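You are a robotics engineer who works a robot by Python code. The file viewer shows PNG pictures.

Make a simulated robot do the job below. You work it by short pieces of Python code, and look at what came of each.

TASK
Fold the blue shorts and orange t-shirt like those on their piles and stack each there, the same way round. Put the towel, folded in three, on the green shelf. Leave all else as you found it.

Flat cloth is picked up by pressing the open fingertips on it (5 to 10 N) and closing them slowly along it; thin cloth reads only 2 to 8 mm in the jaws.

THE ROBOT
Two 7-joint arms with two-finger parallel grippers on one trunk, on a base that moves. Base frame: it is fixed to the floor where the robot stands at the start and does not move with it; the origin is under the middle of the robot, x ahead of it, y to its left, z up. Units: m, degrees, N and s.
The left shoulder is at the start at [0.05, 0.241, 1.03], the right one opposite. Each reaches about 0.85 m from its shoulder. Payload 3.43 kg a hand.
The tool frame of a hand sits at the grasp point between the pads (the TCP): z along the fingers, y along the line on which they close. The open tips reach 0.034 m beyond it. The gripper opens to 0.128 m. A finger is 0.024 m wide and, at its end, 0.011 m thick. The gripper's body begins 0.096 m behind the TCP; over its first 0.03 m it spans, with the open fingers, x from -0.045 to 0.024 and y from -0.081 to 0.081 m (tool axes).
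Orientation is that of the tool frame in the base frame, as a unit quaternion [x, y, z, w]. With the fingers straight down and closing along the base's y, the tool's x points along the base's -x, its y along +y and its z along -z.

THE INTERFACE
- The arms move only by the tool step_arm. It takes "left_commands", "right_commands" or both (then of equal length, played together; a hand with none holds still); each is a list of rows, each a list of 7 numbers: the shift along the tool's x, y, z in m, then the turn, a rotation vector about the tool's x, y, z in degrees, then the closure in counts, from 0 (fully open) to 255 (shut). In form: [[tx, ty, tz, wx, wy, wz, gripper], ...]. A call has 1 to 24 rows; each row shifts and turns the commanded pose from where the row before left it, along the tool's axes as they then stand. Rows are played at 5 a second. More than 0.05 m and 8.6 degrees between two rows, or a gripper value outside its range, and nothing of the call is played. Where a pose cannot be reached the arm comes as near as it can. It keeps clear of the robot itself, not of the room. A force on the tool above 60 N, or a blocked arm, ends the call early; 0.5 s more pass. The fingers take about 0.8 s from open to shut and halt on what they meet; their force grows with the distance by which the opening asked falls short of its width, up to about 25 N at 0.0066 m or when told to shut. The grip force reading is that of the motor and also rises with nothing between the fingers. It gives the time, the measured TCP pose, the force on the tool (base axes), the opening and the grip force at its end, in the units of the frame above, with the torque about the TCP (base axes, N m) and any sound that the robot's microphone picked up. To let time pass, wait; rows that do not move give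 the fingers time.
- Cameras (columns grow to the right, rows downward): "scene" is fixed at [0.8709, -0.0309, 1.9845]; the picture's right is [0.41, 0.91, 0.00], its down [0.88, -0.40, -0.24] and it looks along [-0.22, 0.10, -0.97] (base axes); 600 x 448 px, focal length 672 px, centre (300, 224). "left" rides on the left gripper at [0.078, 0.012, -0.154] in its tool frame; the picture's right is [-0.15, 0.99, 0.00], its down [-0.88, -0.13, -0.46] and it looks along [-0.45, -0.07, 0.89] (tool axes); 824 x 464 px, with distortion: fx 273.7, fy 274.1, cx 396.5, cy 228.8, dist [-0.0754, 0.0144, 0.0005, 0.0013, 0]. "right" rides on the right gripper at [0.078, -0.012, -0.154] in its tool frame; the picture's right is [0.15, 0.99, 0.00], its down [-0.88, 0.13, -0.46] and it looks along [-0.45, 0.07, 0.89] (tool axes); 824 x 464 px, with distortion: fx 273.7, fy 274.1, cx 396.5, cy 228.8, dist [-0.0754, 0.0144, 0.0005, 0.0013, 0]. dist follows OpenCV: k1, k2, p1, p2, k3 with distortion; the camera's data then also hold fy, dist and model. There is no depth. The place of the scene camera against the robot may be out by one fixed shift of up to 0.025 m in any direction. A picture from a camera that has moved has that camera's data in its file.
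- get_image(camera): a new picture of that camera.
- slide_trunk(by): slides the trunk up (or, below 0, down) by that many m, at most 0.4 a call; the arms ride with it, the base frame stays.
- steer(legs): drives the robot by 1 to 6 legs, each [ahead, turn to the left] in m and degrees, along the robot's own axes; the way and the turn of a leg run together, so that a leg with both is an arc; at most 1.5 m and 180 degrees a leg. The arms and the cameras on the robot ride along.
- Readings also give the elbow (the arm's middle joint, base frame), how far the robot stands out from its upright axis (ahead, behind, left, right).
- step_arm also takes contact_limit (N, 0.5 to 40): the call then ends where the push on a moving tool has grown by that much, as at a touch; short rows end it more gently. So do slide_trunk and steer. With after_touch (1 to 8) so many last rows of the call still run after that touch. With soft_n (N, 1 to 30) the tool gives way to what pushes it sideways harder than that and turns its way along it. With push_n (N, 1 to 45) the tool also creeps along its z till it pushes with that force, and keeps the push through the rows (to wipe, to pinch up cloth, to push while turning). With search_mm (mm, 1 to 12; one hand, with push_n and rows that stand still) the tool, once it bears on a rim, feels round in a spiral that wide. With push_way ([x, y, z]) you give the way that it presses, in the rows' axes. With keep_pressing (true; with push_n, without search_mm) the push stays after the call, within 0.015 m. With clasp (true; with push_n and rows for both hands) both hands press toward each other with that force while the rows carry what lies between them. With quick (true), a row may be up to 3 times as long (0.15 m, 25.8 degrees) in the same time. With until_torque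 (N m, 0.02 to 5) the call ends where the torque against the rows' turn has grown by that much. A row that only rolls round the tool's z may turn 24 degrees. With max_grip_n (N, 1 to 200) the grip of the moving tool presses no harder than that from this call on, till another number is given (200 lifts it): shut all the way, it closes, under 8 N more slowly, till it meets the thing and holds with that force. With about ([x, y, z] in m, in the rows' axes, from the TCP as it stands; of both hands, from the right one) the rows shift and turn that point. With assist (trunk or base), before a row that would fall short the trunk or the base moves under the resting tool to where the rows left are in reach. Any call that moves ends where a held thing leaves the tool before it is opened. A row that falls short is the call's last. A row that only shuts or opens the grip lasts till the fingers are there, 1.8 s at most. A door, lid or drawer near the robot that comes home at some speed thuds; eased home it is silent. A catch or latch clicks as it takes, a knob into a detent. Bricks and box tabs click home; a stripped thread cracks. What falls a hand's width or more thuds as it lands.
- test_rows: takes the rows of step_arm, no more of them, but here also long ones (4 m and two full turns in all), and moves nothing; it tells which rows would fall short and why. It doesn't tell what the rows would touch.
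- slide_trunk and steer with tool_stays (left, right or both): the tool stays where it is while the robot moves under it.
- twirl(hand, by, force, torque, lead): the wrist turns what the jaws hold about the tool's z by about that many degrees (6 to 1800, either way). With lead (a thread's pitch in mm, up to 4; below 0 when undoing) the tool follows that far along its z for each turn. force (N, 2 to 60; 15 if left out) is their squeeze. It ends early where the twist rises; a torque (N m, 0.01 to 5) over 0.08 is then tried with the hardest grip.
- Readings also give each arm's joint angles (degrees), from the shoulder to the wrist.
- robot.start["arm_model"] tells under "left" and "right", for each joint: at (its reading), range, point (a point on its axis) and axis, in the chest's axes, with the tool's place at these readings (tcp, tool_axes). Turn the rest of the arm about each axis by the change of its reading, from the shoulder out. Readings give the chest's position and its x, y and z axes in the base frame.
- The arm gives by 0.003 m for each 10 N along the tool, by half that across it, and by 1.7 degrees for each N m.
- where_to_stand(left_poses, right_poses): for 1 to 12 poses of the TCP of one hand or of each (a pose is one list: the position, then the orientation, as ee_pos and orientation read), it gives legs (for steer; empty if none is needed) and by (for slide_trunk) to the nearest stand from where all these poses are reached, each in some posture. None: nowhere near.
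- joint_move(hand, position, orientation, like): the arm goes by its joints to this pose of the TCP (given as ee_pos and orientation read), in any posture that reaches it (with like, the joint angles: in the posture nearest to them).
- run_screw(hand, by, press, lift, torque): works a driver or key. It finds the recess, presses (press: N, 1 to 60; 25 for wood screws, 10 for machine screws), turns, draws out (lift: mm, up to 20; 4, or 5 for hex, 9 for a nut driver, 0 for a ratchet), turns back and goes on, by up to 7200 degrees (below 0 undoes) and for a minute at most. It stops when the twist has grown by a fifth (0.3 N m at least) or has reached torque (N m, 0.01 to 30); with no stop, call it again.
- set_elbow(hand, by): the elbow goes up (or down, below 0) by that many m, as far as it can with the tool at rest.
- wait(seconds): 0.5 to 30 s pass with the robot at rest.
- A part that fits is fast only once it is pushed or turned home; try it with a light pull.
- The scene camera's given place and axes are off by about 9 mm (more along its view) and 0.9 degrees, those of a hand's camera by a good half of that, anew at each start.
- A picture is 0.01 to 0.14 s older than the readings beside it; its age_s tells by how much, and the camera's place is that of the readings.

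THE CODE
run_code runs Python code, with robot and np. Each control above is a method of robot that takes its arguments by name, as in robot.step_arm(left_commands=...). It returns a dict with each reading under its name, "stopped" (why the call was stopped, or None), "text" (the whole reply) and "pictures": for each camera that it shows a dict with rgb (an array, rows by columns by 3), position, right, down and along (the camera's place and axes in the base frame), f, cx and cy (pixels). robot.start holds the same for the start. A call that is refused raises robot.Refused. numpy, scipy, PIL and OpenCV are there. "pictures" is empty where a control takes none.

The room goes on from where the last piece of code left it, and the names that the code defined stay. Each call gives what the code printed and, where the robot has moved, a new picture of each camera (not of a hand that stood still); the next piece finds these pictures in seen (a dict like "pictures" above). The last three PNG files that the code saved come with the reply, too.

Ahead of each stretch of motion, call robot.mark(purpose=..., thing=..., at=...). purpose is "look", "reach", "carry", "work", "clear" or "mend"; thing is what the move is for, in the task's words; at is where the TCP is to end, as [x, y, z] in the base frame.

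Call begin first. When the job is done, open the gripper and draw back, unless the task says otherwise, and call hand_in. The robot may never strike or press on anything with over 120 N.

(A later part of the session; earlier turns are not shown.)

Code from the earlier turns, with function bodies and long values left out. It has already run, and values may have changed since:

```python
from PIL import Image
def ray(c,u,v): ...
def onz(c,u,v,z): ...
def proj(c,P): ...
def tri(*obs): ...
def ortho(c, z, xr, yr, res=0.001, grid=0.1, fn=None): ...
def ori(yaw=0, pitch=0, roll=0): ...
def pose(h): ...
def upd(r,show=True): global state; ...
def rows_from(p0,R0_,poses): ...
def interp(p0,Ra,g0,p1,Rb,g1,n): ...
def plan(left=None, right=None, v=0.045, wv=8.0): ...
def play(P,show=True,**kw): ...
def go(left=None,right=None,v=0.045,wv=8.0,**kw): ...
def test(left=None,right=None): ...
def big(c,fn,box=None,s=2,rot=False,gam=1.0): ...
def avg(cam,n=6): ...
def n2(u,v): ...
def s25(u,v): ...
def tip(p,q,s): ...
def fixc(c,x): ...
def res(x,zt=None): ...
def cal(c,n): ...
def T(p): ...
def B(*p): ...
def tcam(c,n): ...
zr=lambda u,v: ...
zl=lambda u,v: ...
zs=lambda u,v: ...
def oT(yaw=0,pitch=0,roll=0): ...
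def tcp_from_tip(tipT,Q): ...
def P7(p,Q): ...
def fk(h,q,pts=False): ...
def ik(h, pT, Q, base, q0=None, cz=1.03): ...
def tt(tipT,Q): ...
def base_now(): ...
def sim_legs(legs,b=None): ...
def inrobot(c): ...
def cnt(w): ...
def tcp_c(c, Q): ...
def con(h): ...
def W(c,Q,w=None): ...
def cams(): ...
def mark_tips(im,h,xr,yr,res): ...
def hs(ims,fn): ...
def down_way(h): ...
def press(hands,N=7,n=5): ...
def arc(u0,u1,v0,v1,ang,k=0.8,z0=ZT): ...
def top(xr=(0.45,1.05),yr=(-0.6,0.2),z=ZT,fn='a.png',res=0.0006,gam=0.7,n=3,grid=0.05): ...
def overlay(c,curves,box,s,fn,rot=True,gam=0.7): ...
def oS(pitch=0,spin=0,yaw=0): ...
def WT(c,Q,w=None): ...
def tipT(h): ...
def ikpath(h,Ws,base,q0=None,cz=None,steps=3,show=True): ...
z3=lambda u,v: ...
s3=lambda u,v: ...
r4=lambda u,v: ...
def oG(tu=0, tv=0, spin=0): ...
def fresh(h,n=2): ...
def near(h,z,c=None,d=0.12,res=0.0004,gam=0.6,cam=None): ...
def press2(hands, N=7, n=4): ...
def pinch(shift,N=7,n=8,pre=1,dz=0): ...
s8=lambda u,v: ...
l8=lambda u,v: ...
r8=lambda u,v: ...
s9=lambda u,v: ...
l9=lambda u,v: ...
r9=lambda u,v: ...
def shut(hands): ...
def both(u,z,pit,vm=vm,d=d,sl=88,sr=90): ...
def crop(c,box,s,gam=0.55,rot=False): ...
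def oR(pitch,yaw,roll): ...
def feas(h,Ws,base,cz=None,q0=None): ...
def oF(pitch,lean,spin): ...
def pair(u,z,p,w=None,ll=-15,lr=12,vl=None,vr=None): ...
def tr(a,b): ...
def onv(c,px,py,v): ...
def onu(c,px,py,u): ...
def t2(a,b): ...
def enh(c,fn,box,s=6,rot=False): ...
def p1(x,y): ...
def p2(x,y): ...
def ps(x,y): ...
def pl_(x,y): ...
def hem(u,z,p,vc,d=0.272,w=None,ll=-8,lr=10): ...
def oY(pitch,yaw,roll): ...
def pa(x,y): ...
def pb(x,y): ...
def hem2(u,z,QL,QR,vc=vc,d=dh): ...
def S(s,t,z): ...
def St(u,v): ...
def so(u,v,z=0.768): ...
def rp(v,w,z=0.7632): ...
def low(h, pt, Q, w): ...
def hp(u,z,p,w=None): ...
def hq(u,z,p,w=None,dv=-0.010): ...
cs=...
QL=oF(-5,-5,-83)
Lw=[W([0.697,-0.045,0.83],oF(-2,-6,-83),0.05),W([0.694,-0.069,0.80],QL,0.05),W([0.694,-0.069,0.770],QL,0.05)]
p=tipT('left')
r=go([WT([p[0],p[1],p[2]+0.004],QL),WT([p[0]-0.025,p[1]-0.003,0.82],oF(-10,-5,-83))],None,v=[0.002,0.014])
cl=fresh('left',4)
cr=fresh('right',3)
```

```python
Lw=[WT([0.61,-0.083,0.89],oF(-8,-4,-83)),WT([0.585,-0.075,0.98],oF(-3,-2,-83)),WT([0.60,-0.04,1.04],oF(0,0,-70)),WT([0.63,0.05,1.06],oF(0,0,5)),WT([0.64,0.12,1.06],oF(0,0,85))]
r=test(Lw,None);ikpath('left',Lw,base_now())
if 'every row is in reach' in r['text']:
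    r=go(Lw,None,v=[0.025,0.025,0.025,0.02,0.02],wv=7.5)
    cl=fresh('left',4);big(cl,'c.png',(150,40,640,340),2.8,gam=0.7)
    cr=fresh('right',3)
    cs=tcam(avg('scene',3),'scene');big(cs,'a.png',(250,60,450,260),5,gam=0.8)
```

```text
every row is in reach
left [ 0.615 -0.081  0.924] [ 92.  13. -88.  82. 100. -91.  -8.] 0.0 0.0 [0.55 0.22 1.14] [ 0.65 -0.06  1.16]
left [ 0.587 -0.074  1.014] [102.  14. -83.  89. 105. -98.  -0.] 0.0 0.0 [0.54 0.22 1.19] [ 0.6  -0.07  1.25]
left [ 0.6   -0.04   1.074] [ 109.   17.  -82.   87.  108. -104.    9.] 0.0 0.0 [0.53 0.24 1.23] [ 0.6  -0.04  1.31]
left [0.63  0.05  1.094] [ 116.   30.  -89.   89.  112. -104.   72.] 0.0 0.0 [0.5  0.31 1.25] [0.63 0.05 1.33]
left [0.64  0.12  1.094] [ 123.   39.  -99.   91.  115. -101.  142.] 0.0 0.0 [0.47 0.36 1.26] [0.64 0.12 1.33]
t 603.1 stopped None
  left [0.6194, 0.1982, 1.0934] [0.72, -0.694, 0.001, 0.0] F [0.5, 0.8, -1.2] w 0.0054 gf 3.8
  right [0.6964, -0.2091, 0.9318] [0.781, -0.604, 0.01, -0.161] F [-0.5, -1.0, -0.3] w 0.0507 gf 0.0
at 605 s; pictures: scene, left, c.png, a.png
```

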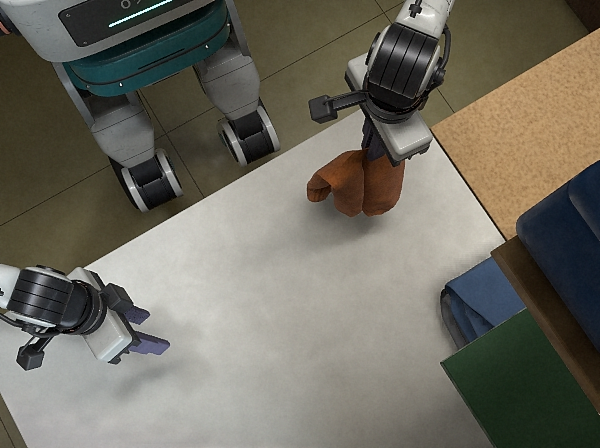

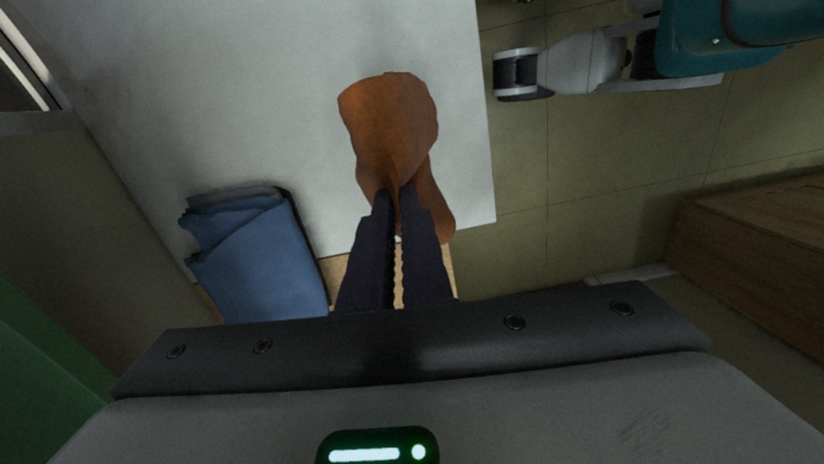

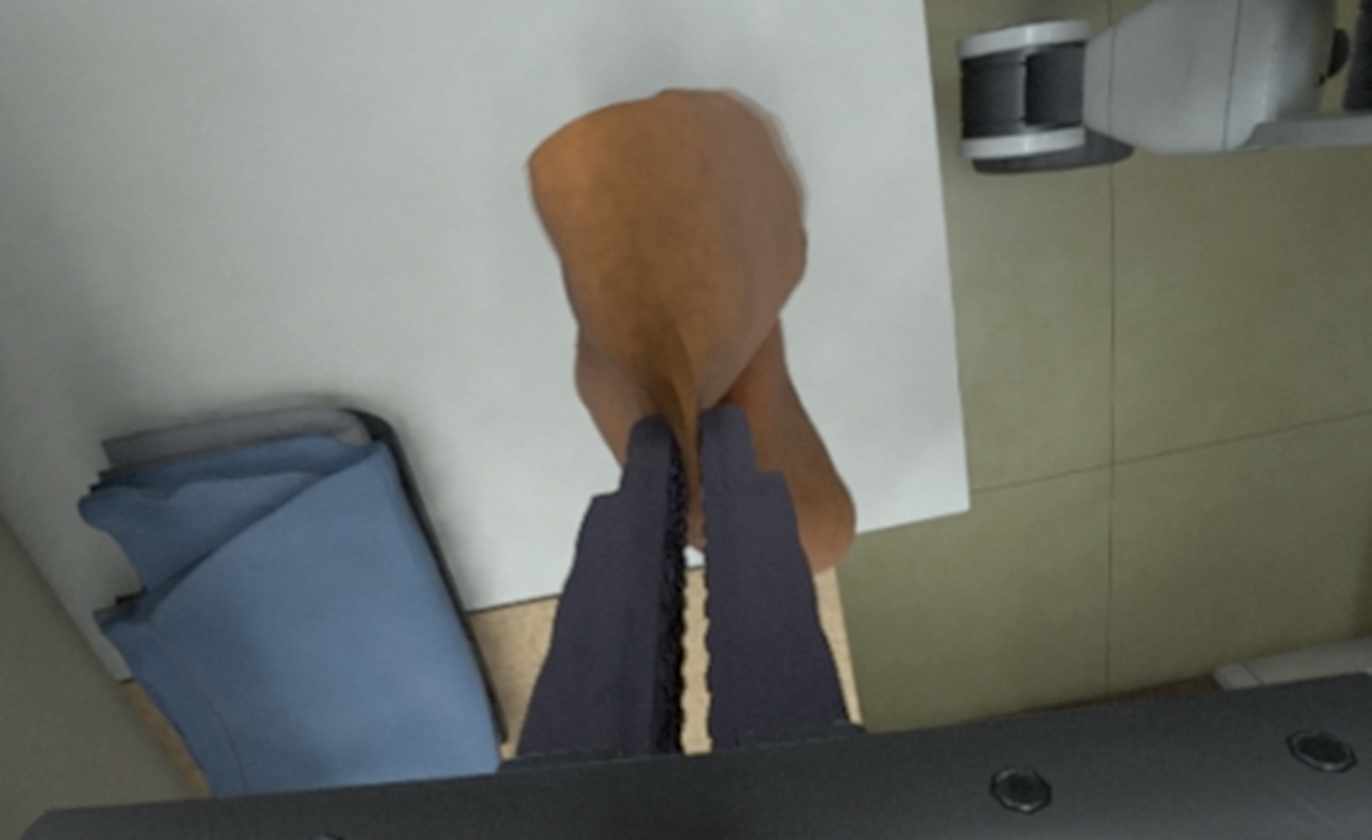

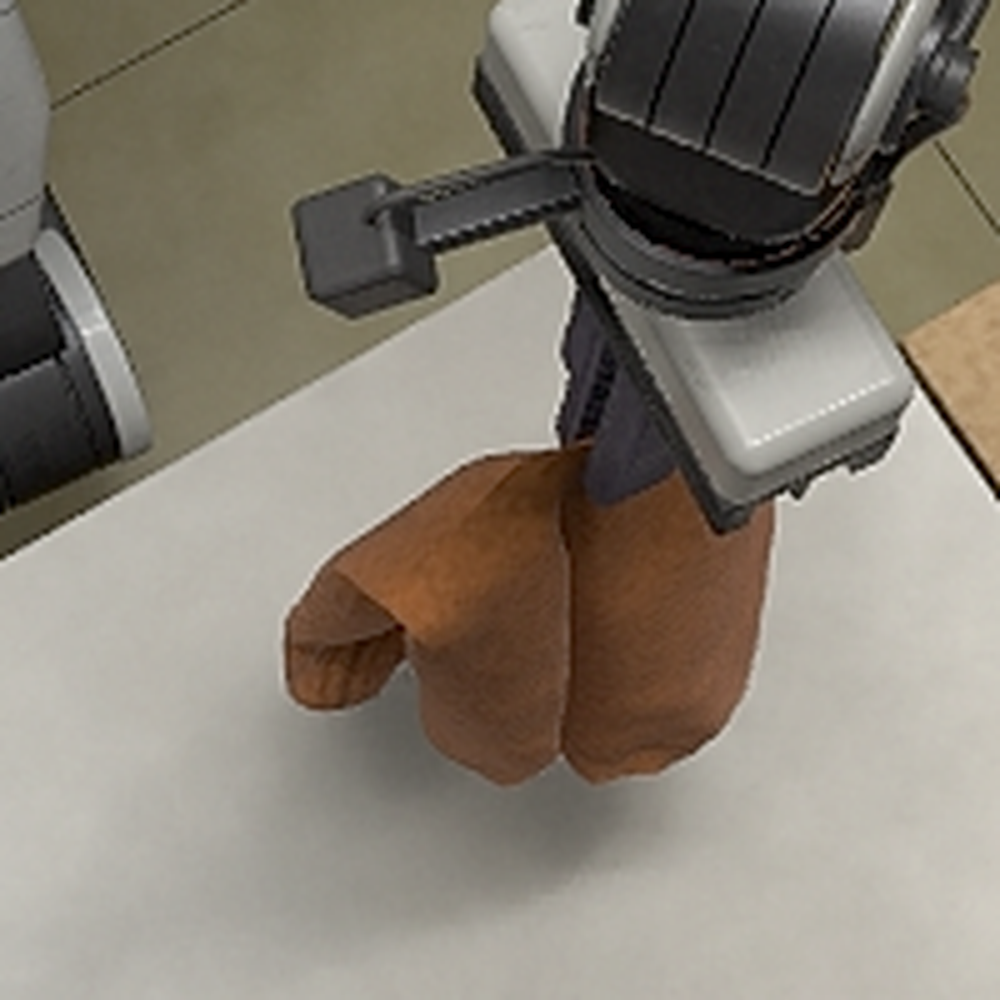

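```python
r=robot.step_arm(left_commands=[[0,0,0,0,0,0,255]]*2,max_grip_n=24);upd(r)
cl=fresh('left',2);big(cl,'c.png',(250,40,540,280),4,gam=0.7)
cs=tcam(avg('scene',4),'scene');enh(cs,'a.png',(290,130,430,240),s=8)
```

```text
t 605.1 stopped None
  left [0.6194, 0.198, 1.0933] [0.718, -0.696, 0.001, 0.0] F [0.5, 0.8, -1.2] w 0.0054 gf 3.1
  right [0.6965, -0.2091, 0.9318] [0.781, -0.604, 0.01, -0.161] F [-0.5, -0.9, -0.2] w 0.0507 gf 0.1
at 605 s; pictures: scene, c.png, a.png
```

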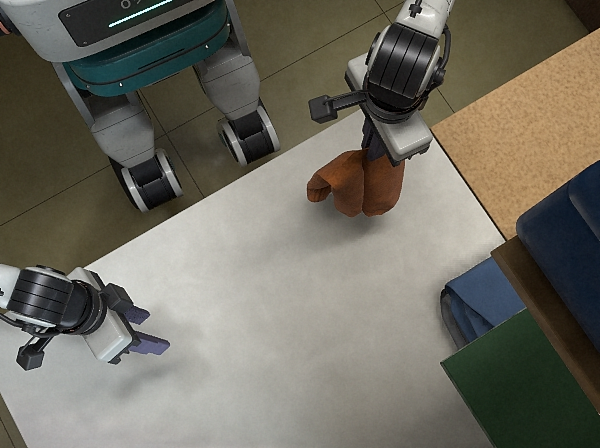

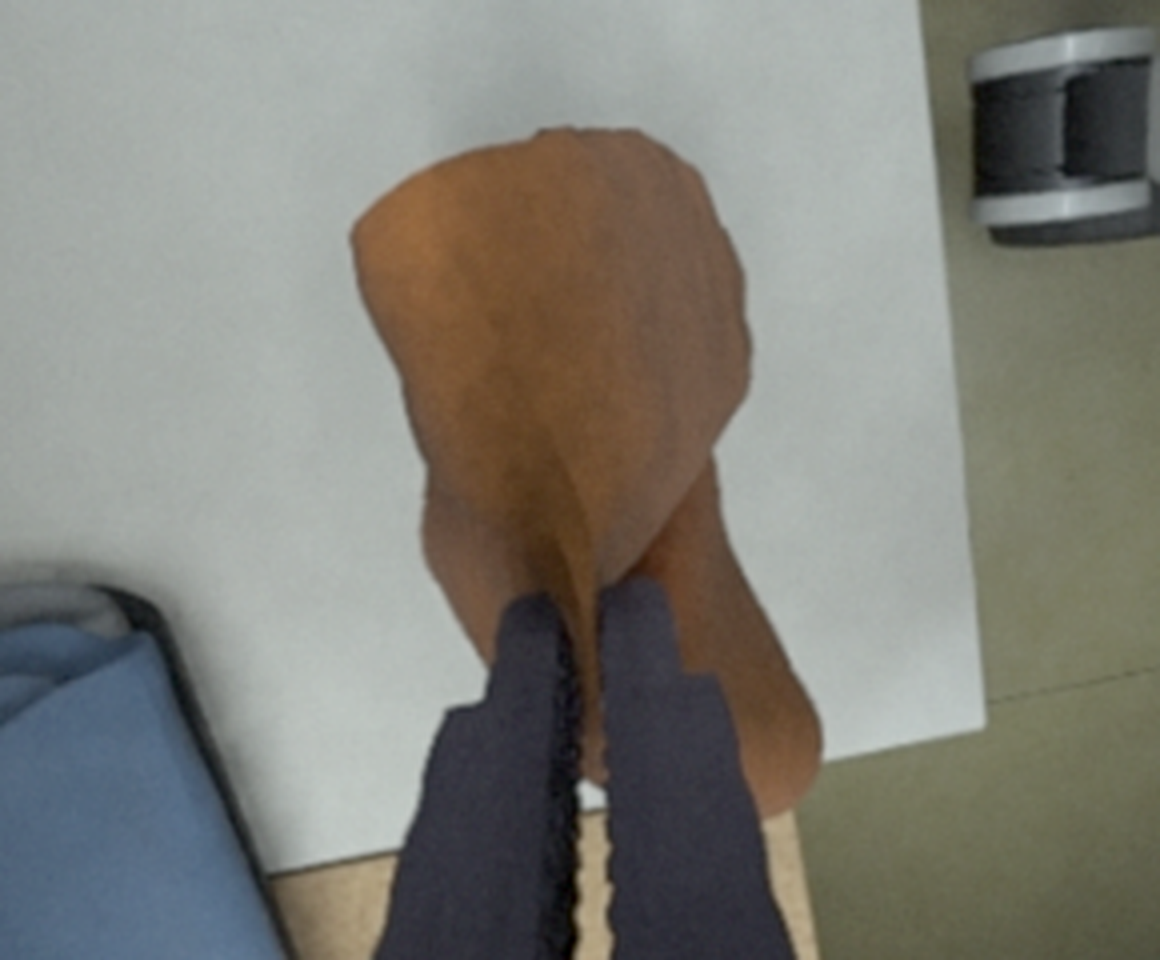

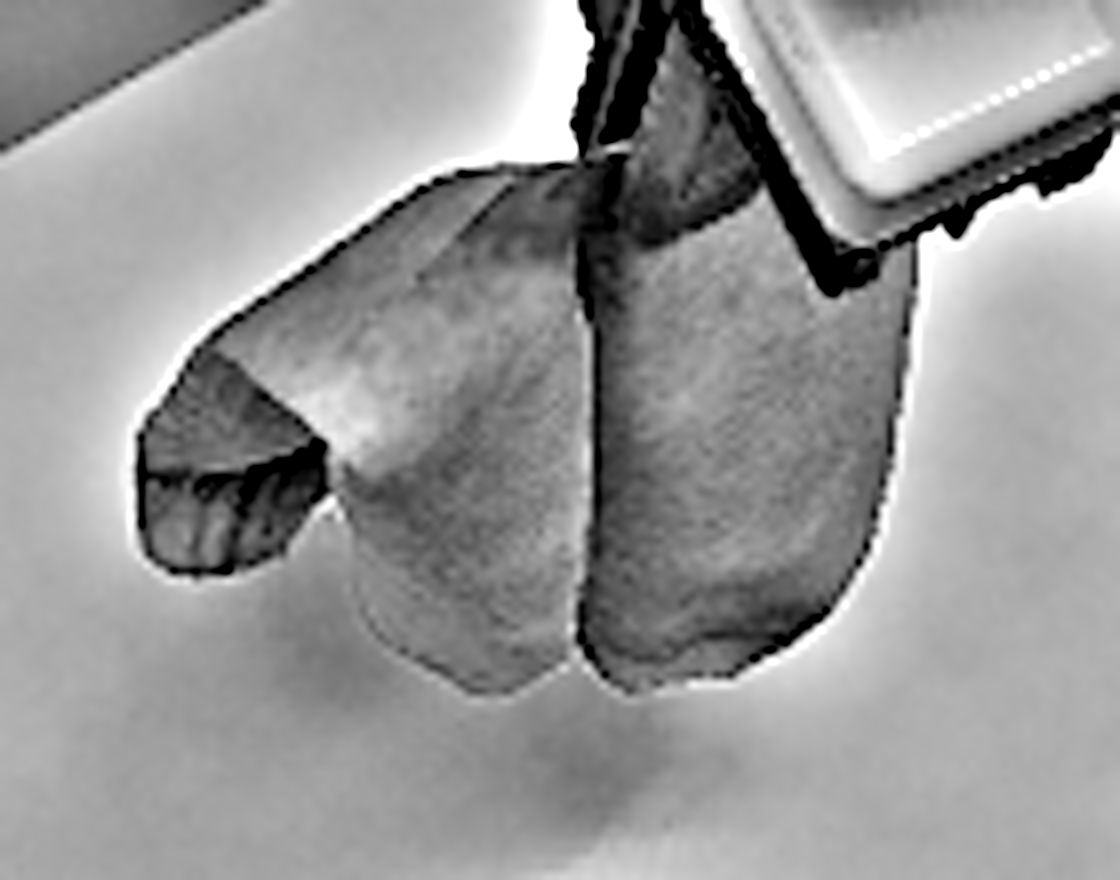

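```python
v0=0.12
Lw=[WT([0.50,v0,1.05],oF(-10,0,88)),WT([0.425,v0,1.0],oF(-20,0,90)),WT([0.425,v0,0.90],oF(-20,0,90)),WT([0.49,v0,0.855],oF(-24,0,90)),WT([0.57,v0,0.825],oF(-30,0,90)),WT([0.625,v0,0.805],oF(-34,0,90))]
r=test(Lw,None);ikpath('left',Lw,base_now())
```

```text
every row is in reach
left [0.506 0.12  1.083] [ 133.   47. -105.  113.  133.  -99.  158.] 0.0 0.0 [0.42 0.39 1.28] [0.55 0.12 1.32]
left [0.437 0.12  1.032] [ 130.   51. -108.  125.  137.  -93.  165.] 0.0 0.0 [0.42 0.41 1.26] [0.52 0.12 1.25]
left [0.437 0.12  0.932] [ 119.   50. -117.  131.  122.  -80.  165.] 0.0 0.0 [0.44 0.4  1.22] [0.52 0.12 1.15]
left [0.504 0.12  0.886] [ 110.   44. -120.  113.  120.  -81.  153.] 0.0 0.0 [0.48 0.38 1.2 ] [0.6  0.12 1.1 ]
left [0.587 0.12  0.854] [ 101.   34. -119.   84.  125.  -88.  136.] 0.0 0.0 [0.51 0.33 1.17] [0.7  0.12 1.06]
left [0.644 0.12  0.833] [  93.   23. -119.   58.  127.  -97.  123.] 0.0 0.0 [0.54 0.27 1.13] [0.78 0.12 1.03]
at 605 s; pictures: scene
```

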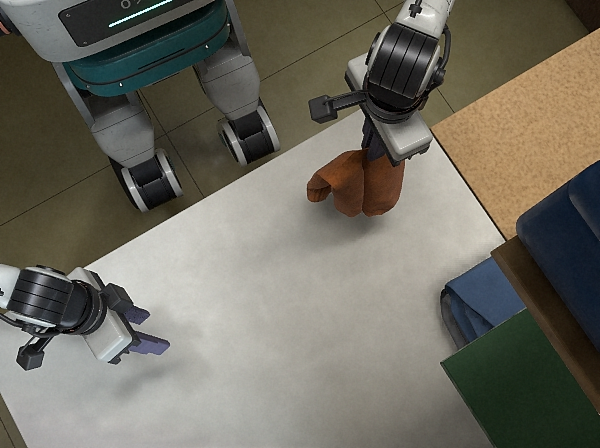

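```python
robot.mark(purpose='mend',thing='orange t-shirt',at=list(map(float,B(0.64,v0,0.83))))
Lw=[WT([0.50,v0,1.04],oF(-10,0,88)),WT([0.428,v0,1.0],oF(-20,0,90)),WT([0.428,v0,0.905],oF(-20,0,90)),WT([0.50,v0,0.865],oF(-24,0,90)),WT([0.57,v0,0.83],oF(-30,0,90)),WT([0.62,v0,0.803],oF(-34,0,90))]
r=go(Lw,None,v=[0.028,0.022,0.022,0.018,0.016,0.014],wv=7)
cl=fresh('left',4);big(cl,'c.png',(200,20,780,360),2.4,gam=0.7)
cs=top((0.38,0.78),(-0.08,0.32),z=0.780,res=0.0004,n=4)
```

```text
t 612.0 stopped None
  left [0.6196, 0.1968, 0.8311] [0.718, -0.632, -0.193, 0.218] F [0.2, 3.5, -0.8] w 0.0054 gf 3.4
  right [0.6965, -0.2092, 0.9318] [0.781, -0.604, 0.01, -0.161] F [-0.2, 0.6, -0.3] w 0.0507 gf 0.1
at 613 s; pictures: scene, left, c.png, a.png
```

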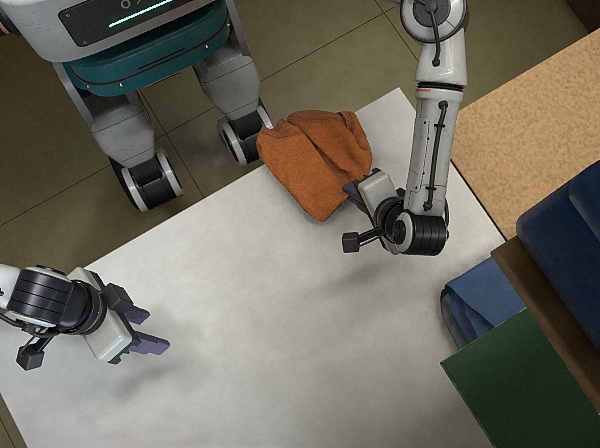

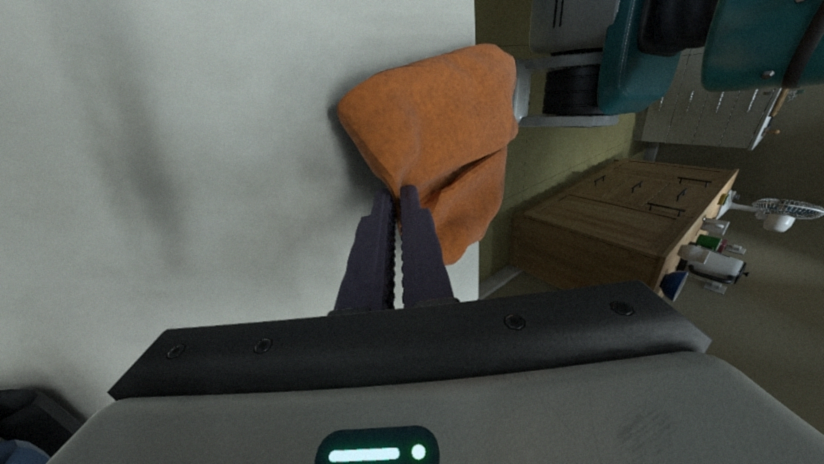

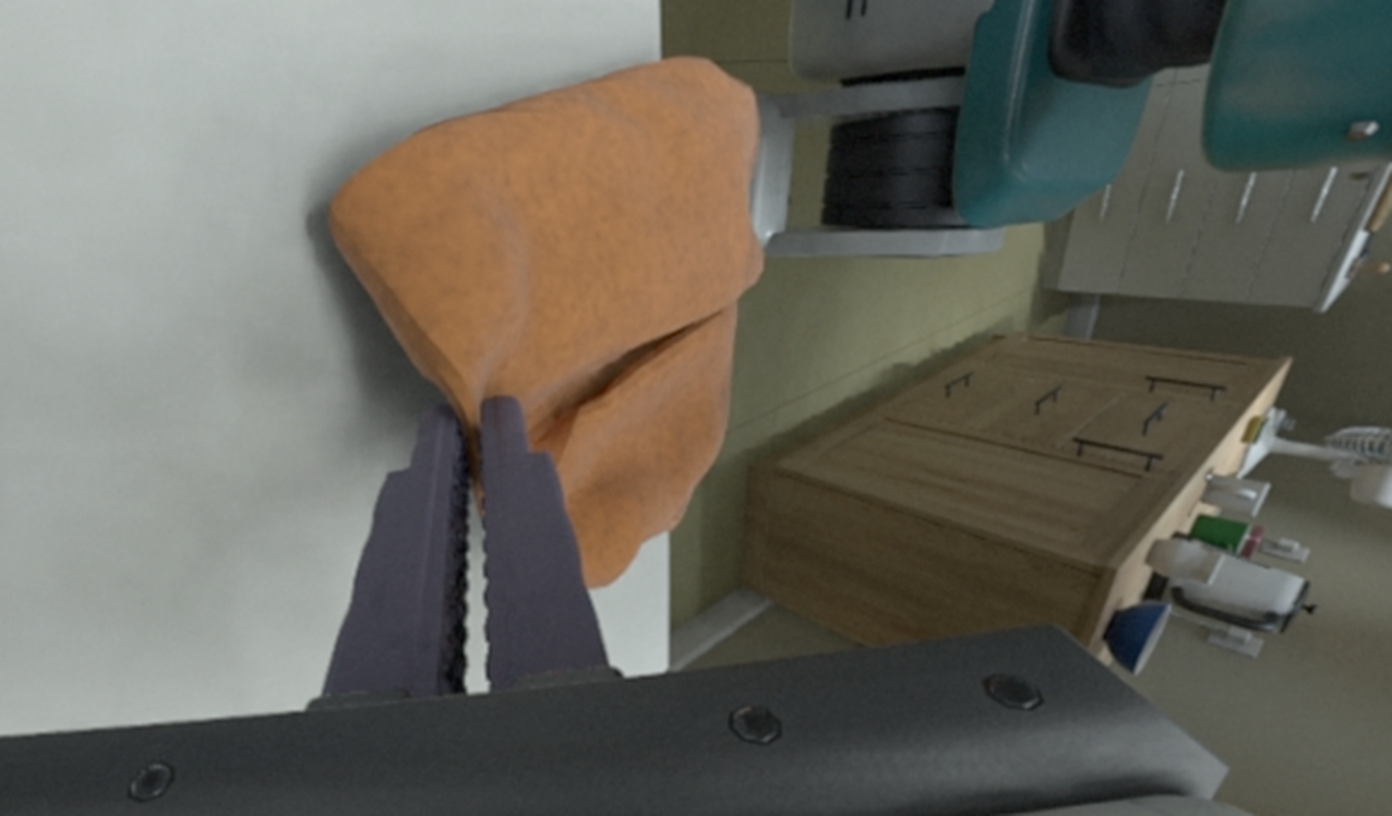

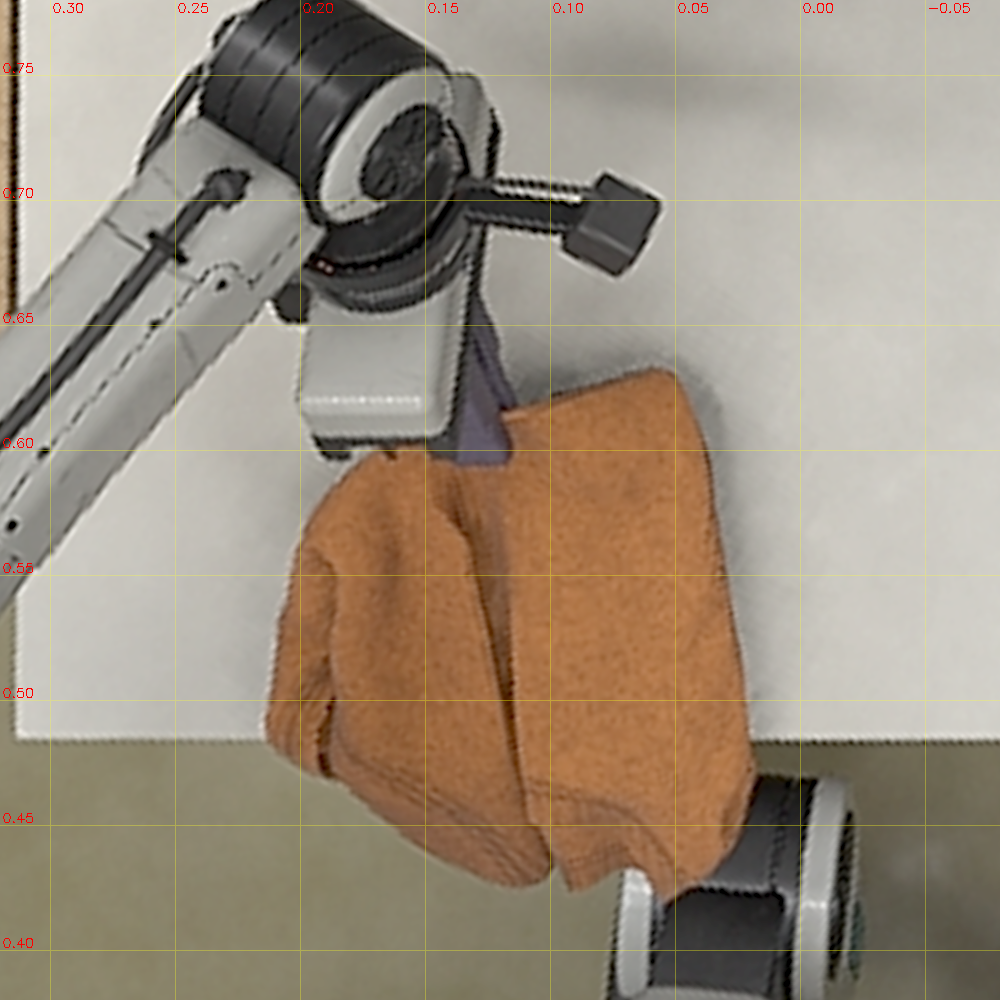

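```python
Lw=[WT([0.685,v0+0.005,0.782],oF(-30,0,84))]
r=test(Lw,None)
r=go(Lw,None,v=0.014,wv=7)
cl=fresh('left',4);big(cl,'c.png',(200,20,780,360),2.4,gam=0.7)
cs=top((0.38,0.78),(-0.08,0.32),z=0.780,res=0.0004,n=6)
enh(cs,'b.png',(250,100,410,260),s=7)
```

```text
every row is in reach
t 614.5 stopped None
  left [0.6808, 0.2102, 0.8119] [0.69, -0.675, -0.162, 0.203] F [0.1, 2.1, -0.6] w 0.0054 gf 3.4
  right [0.6964, -0.209, 0.9318] [0.781, -0.604, 0.01, -0.161] F [-0.5, 0.2, -0.1] w 0.0507 gf 0.1
at 615 s; pictures: scene, left, c.png, a.png, b.png
```

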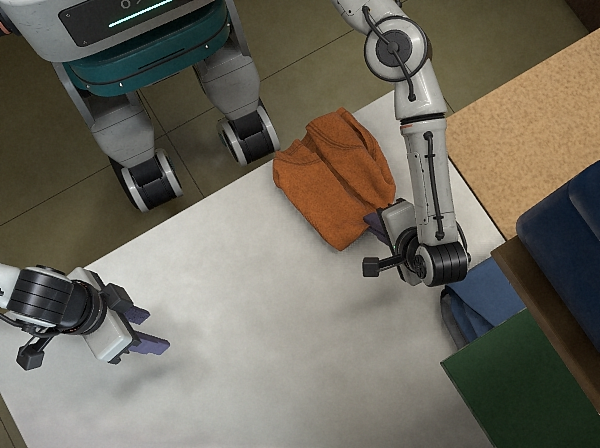

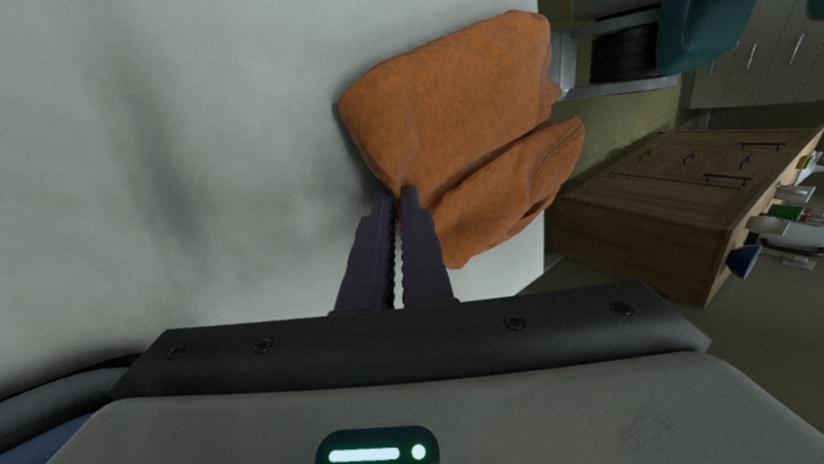

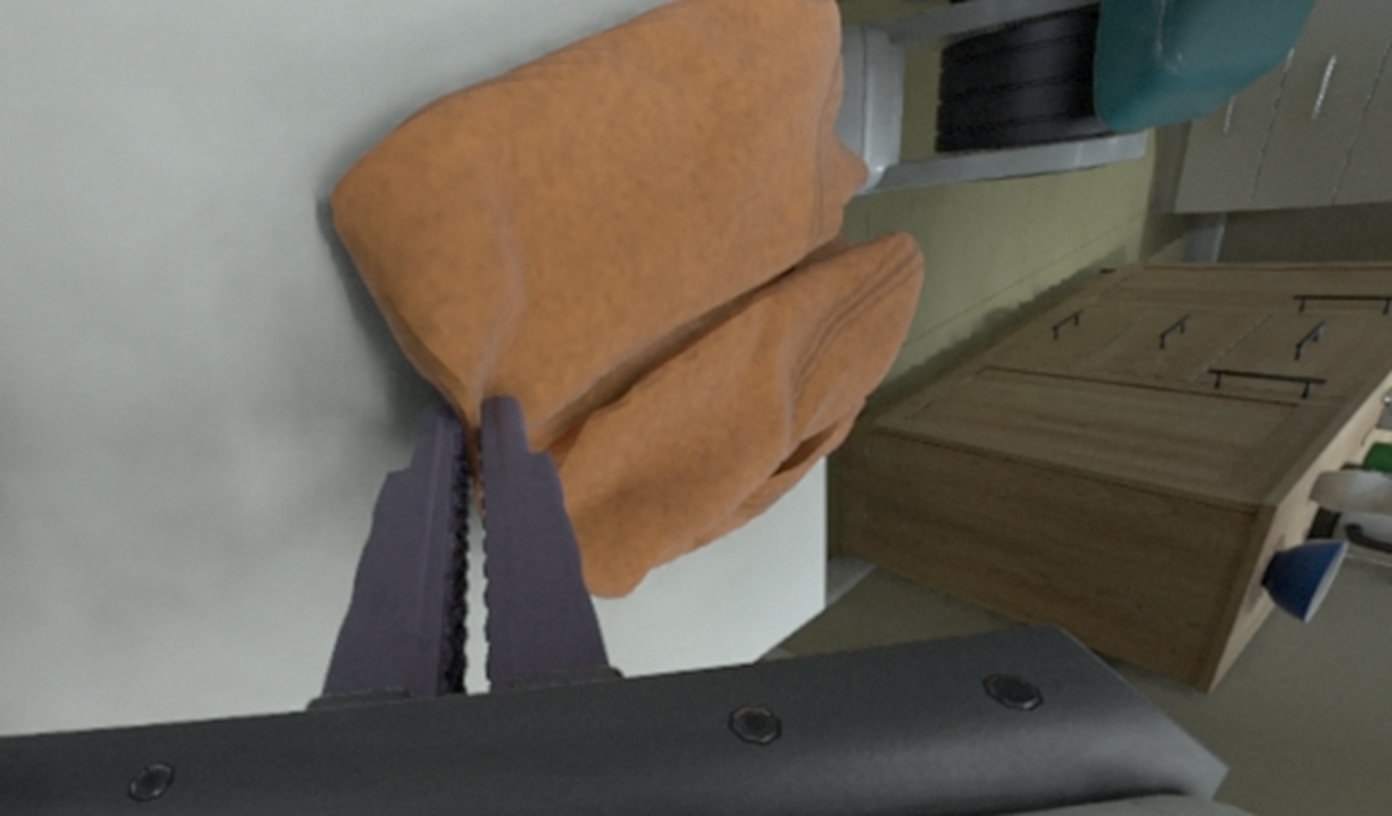

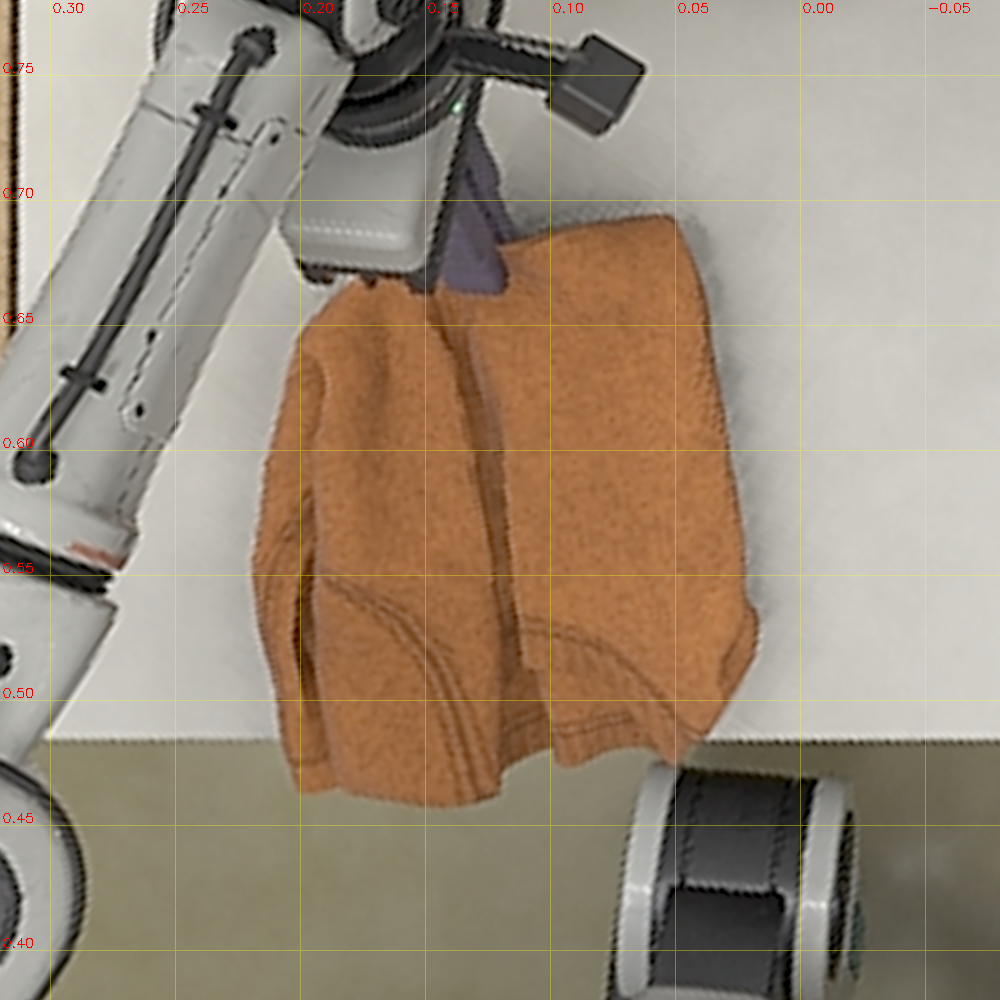

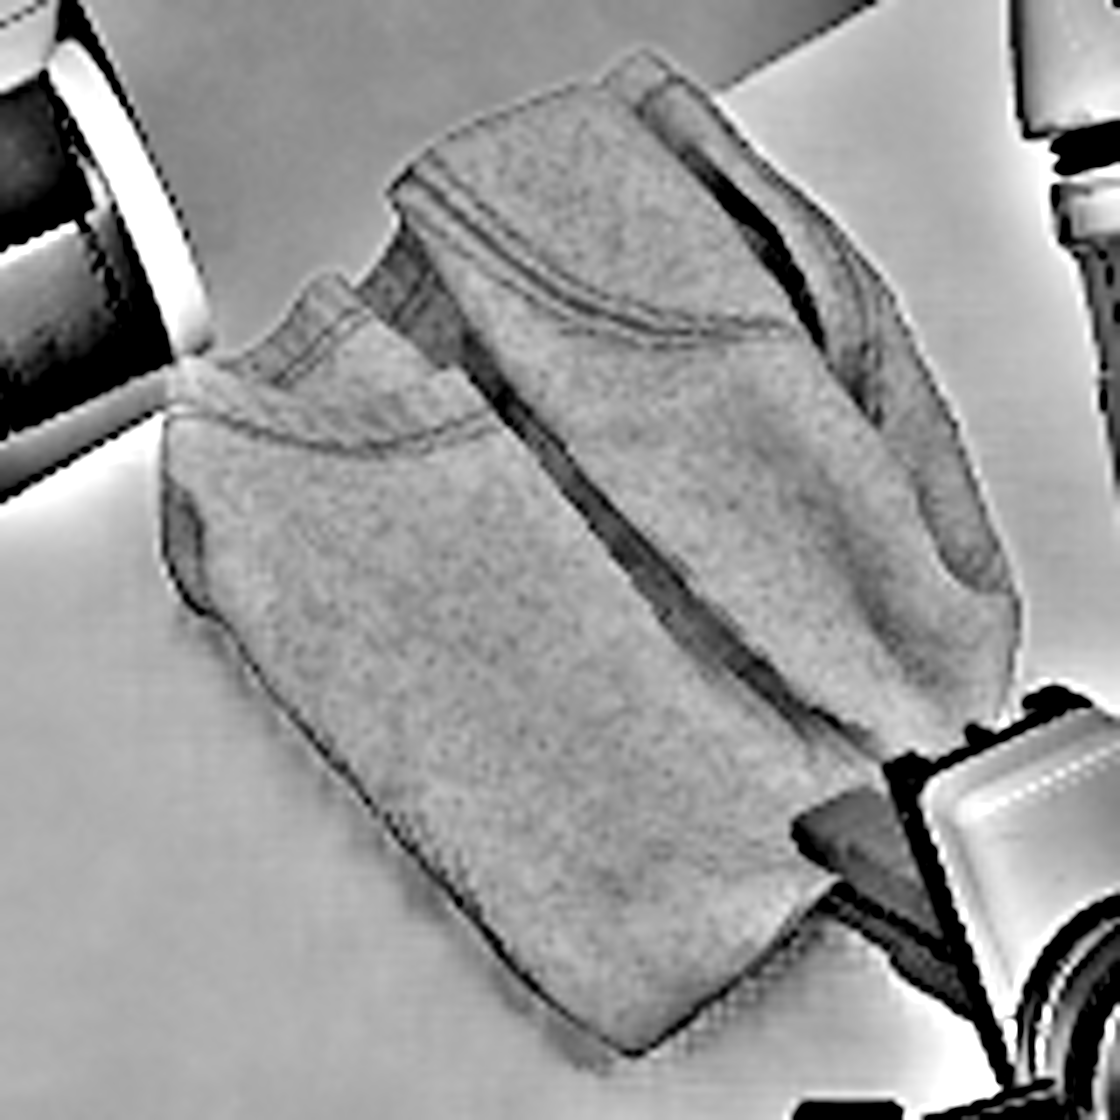

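```python
Lw=[WT([0.686,v0+0.005,0.778],oF(-30,0,84),0.03),WT([0.715,v0+0.005,0.80],oF(-26,0,80),0.04),WT([0.72,0.11,0.87],oF(-10,0,20),0.055),WT([0.72,0.06,0.89],oF(0,-8,-112),0.06)]
Rw=[WT([0.6735,-0.2857,0.90],oF(14,12,96),0.055),WT([0.67,-0.286,0.90],oF(12,12,92),0.06),WT([0.65,-0.29,0.90],oF(6,10,80),0.06),WT([0.64,-0.28,0.89],oF(0,8,68),0.06)]
r=test(Lw,Rw)
if 'every row is in reach' in r['text']:
    r=go(Lw,Rw,v=[0.002,0.014,0.03,0.03],wv=8.4,max_grip_n=200)
    cs=top((0.38,0.78),(-0.08,0.32),z=0.780,res=0.0004,n=6)
    enh(cs,'b.png',(250,100,410,260),s=7)
```

```text
every row is in reach
t 622.3 stopped None
  left [0.7071, 0.1528, 0.9239] [0.793, 0.606, -0.038, 0.06] F [0.3, 1.5, -1.1] w 0.0609 gf 0.1
  right [0.6692, -0.205, 0.9234] [-0.61, 0.789, 0.06, 0.037] F [0.5, -3.1, -1.6] w 0.0605 gf 0.0
at 622 s; pictures: scene, right, left, a.png, b.png
```

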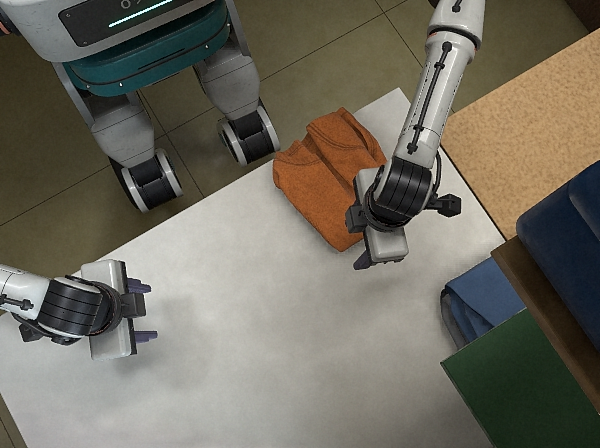

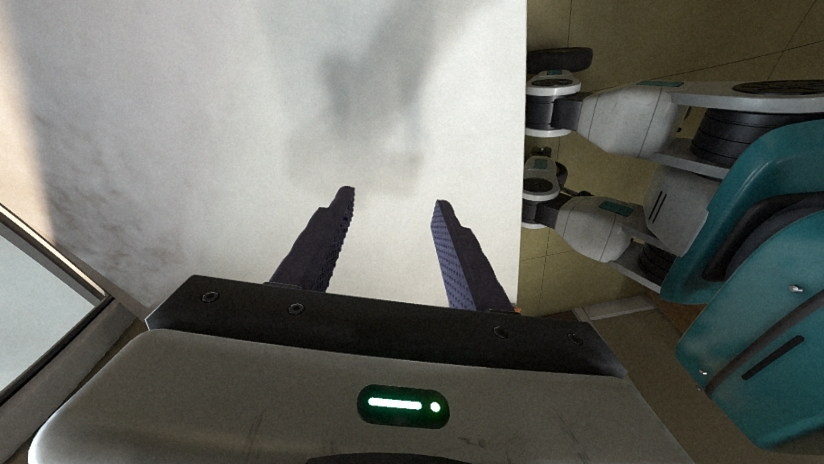

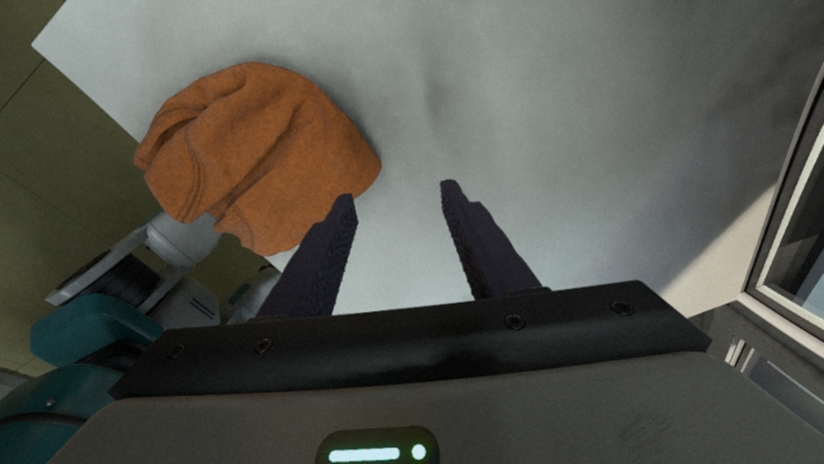

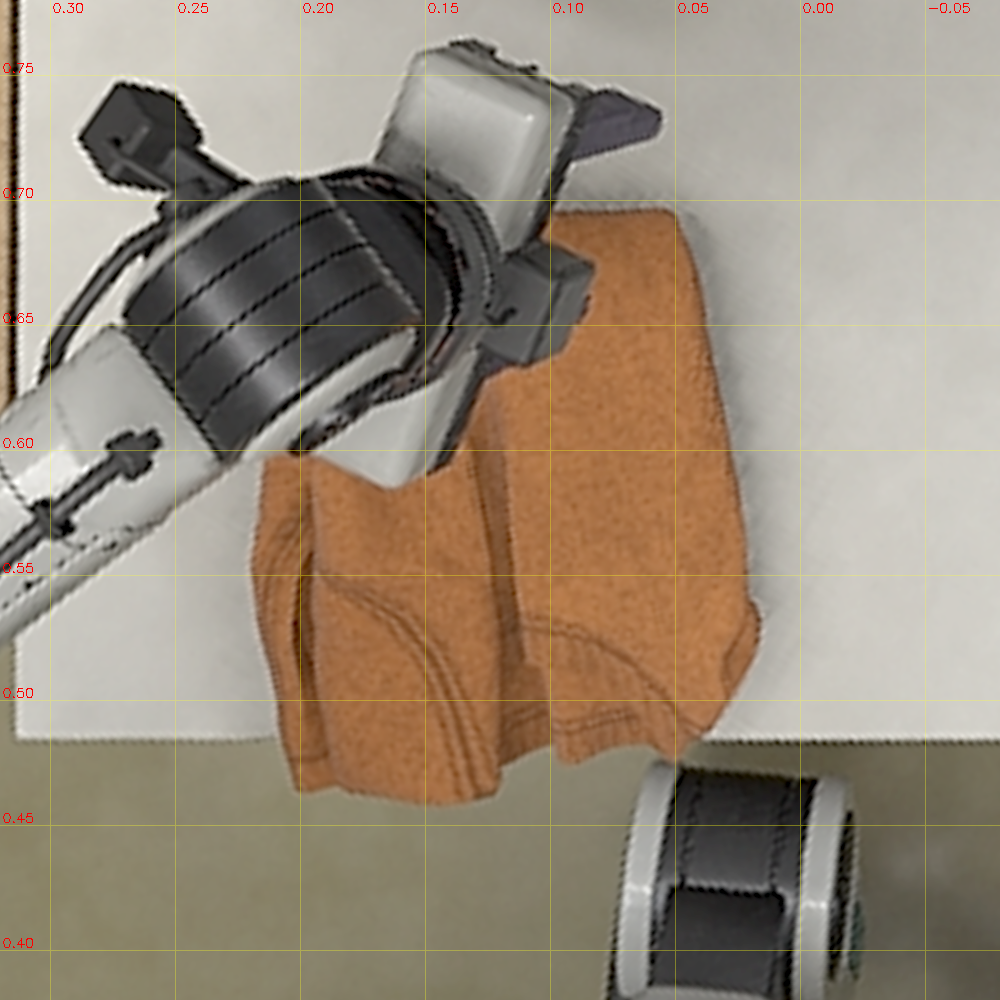

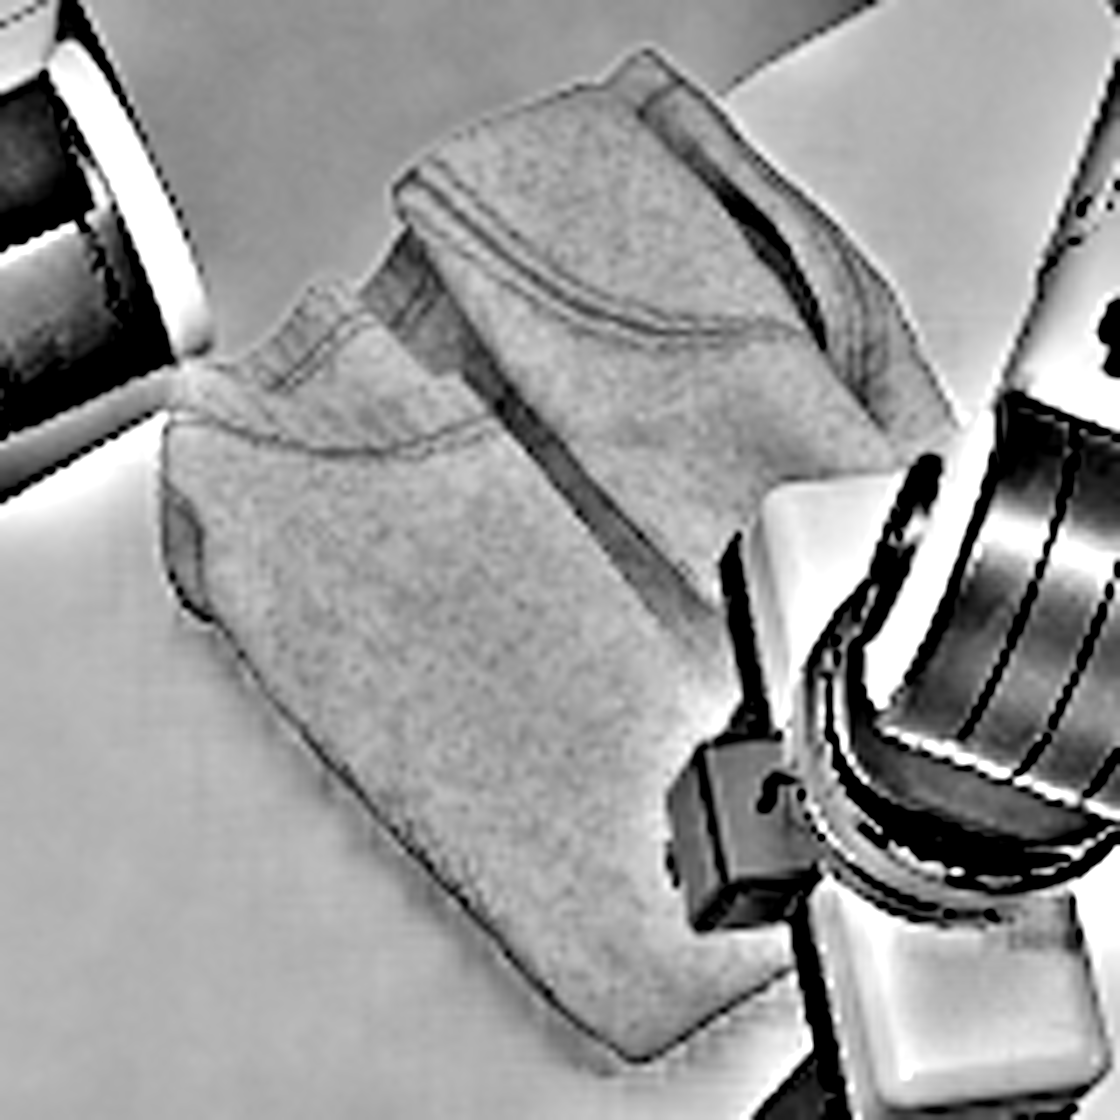

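```python
cl=fresh('left',8)
big(cl,'a.png',(120,45,400,275),5,gam=0.6)
enh(cl,'b.png',(120,45,400,275),s=5)
im=ortho(cl,0.785,(0.42,0.74),(-0.02,0.28),res=0.0003,grid=0.05);im=(255*(im/255.)**0.6).astype(np.uint8);Image.fromarray(im).save('c.png')
```

```text
at 622 s; pictures: a.png, b.png, c.png
```

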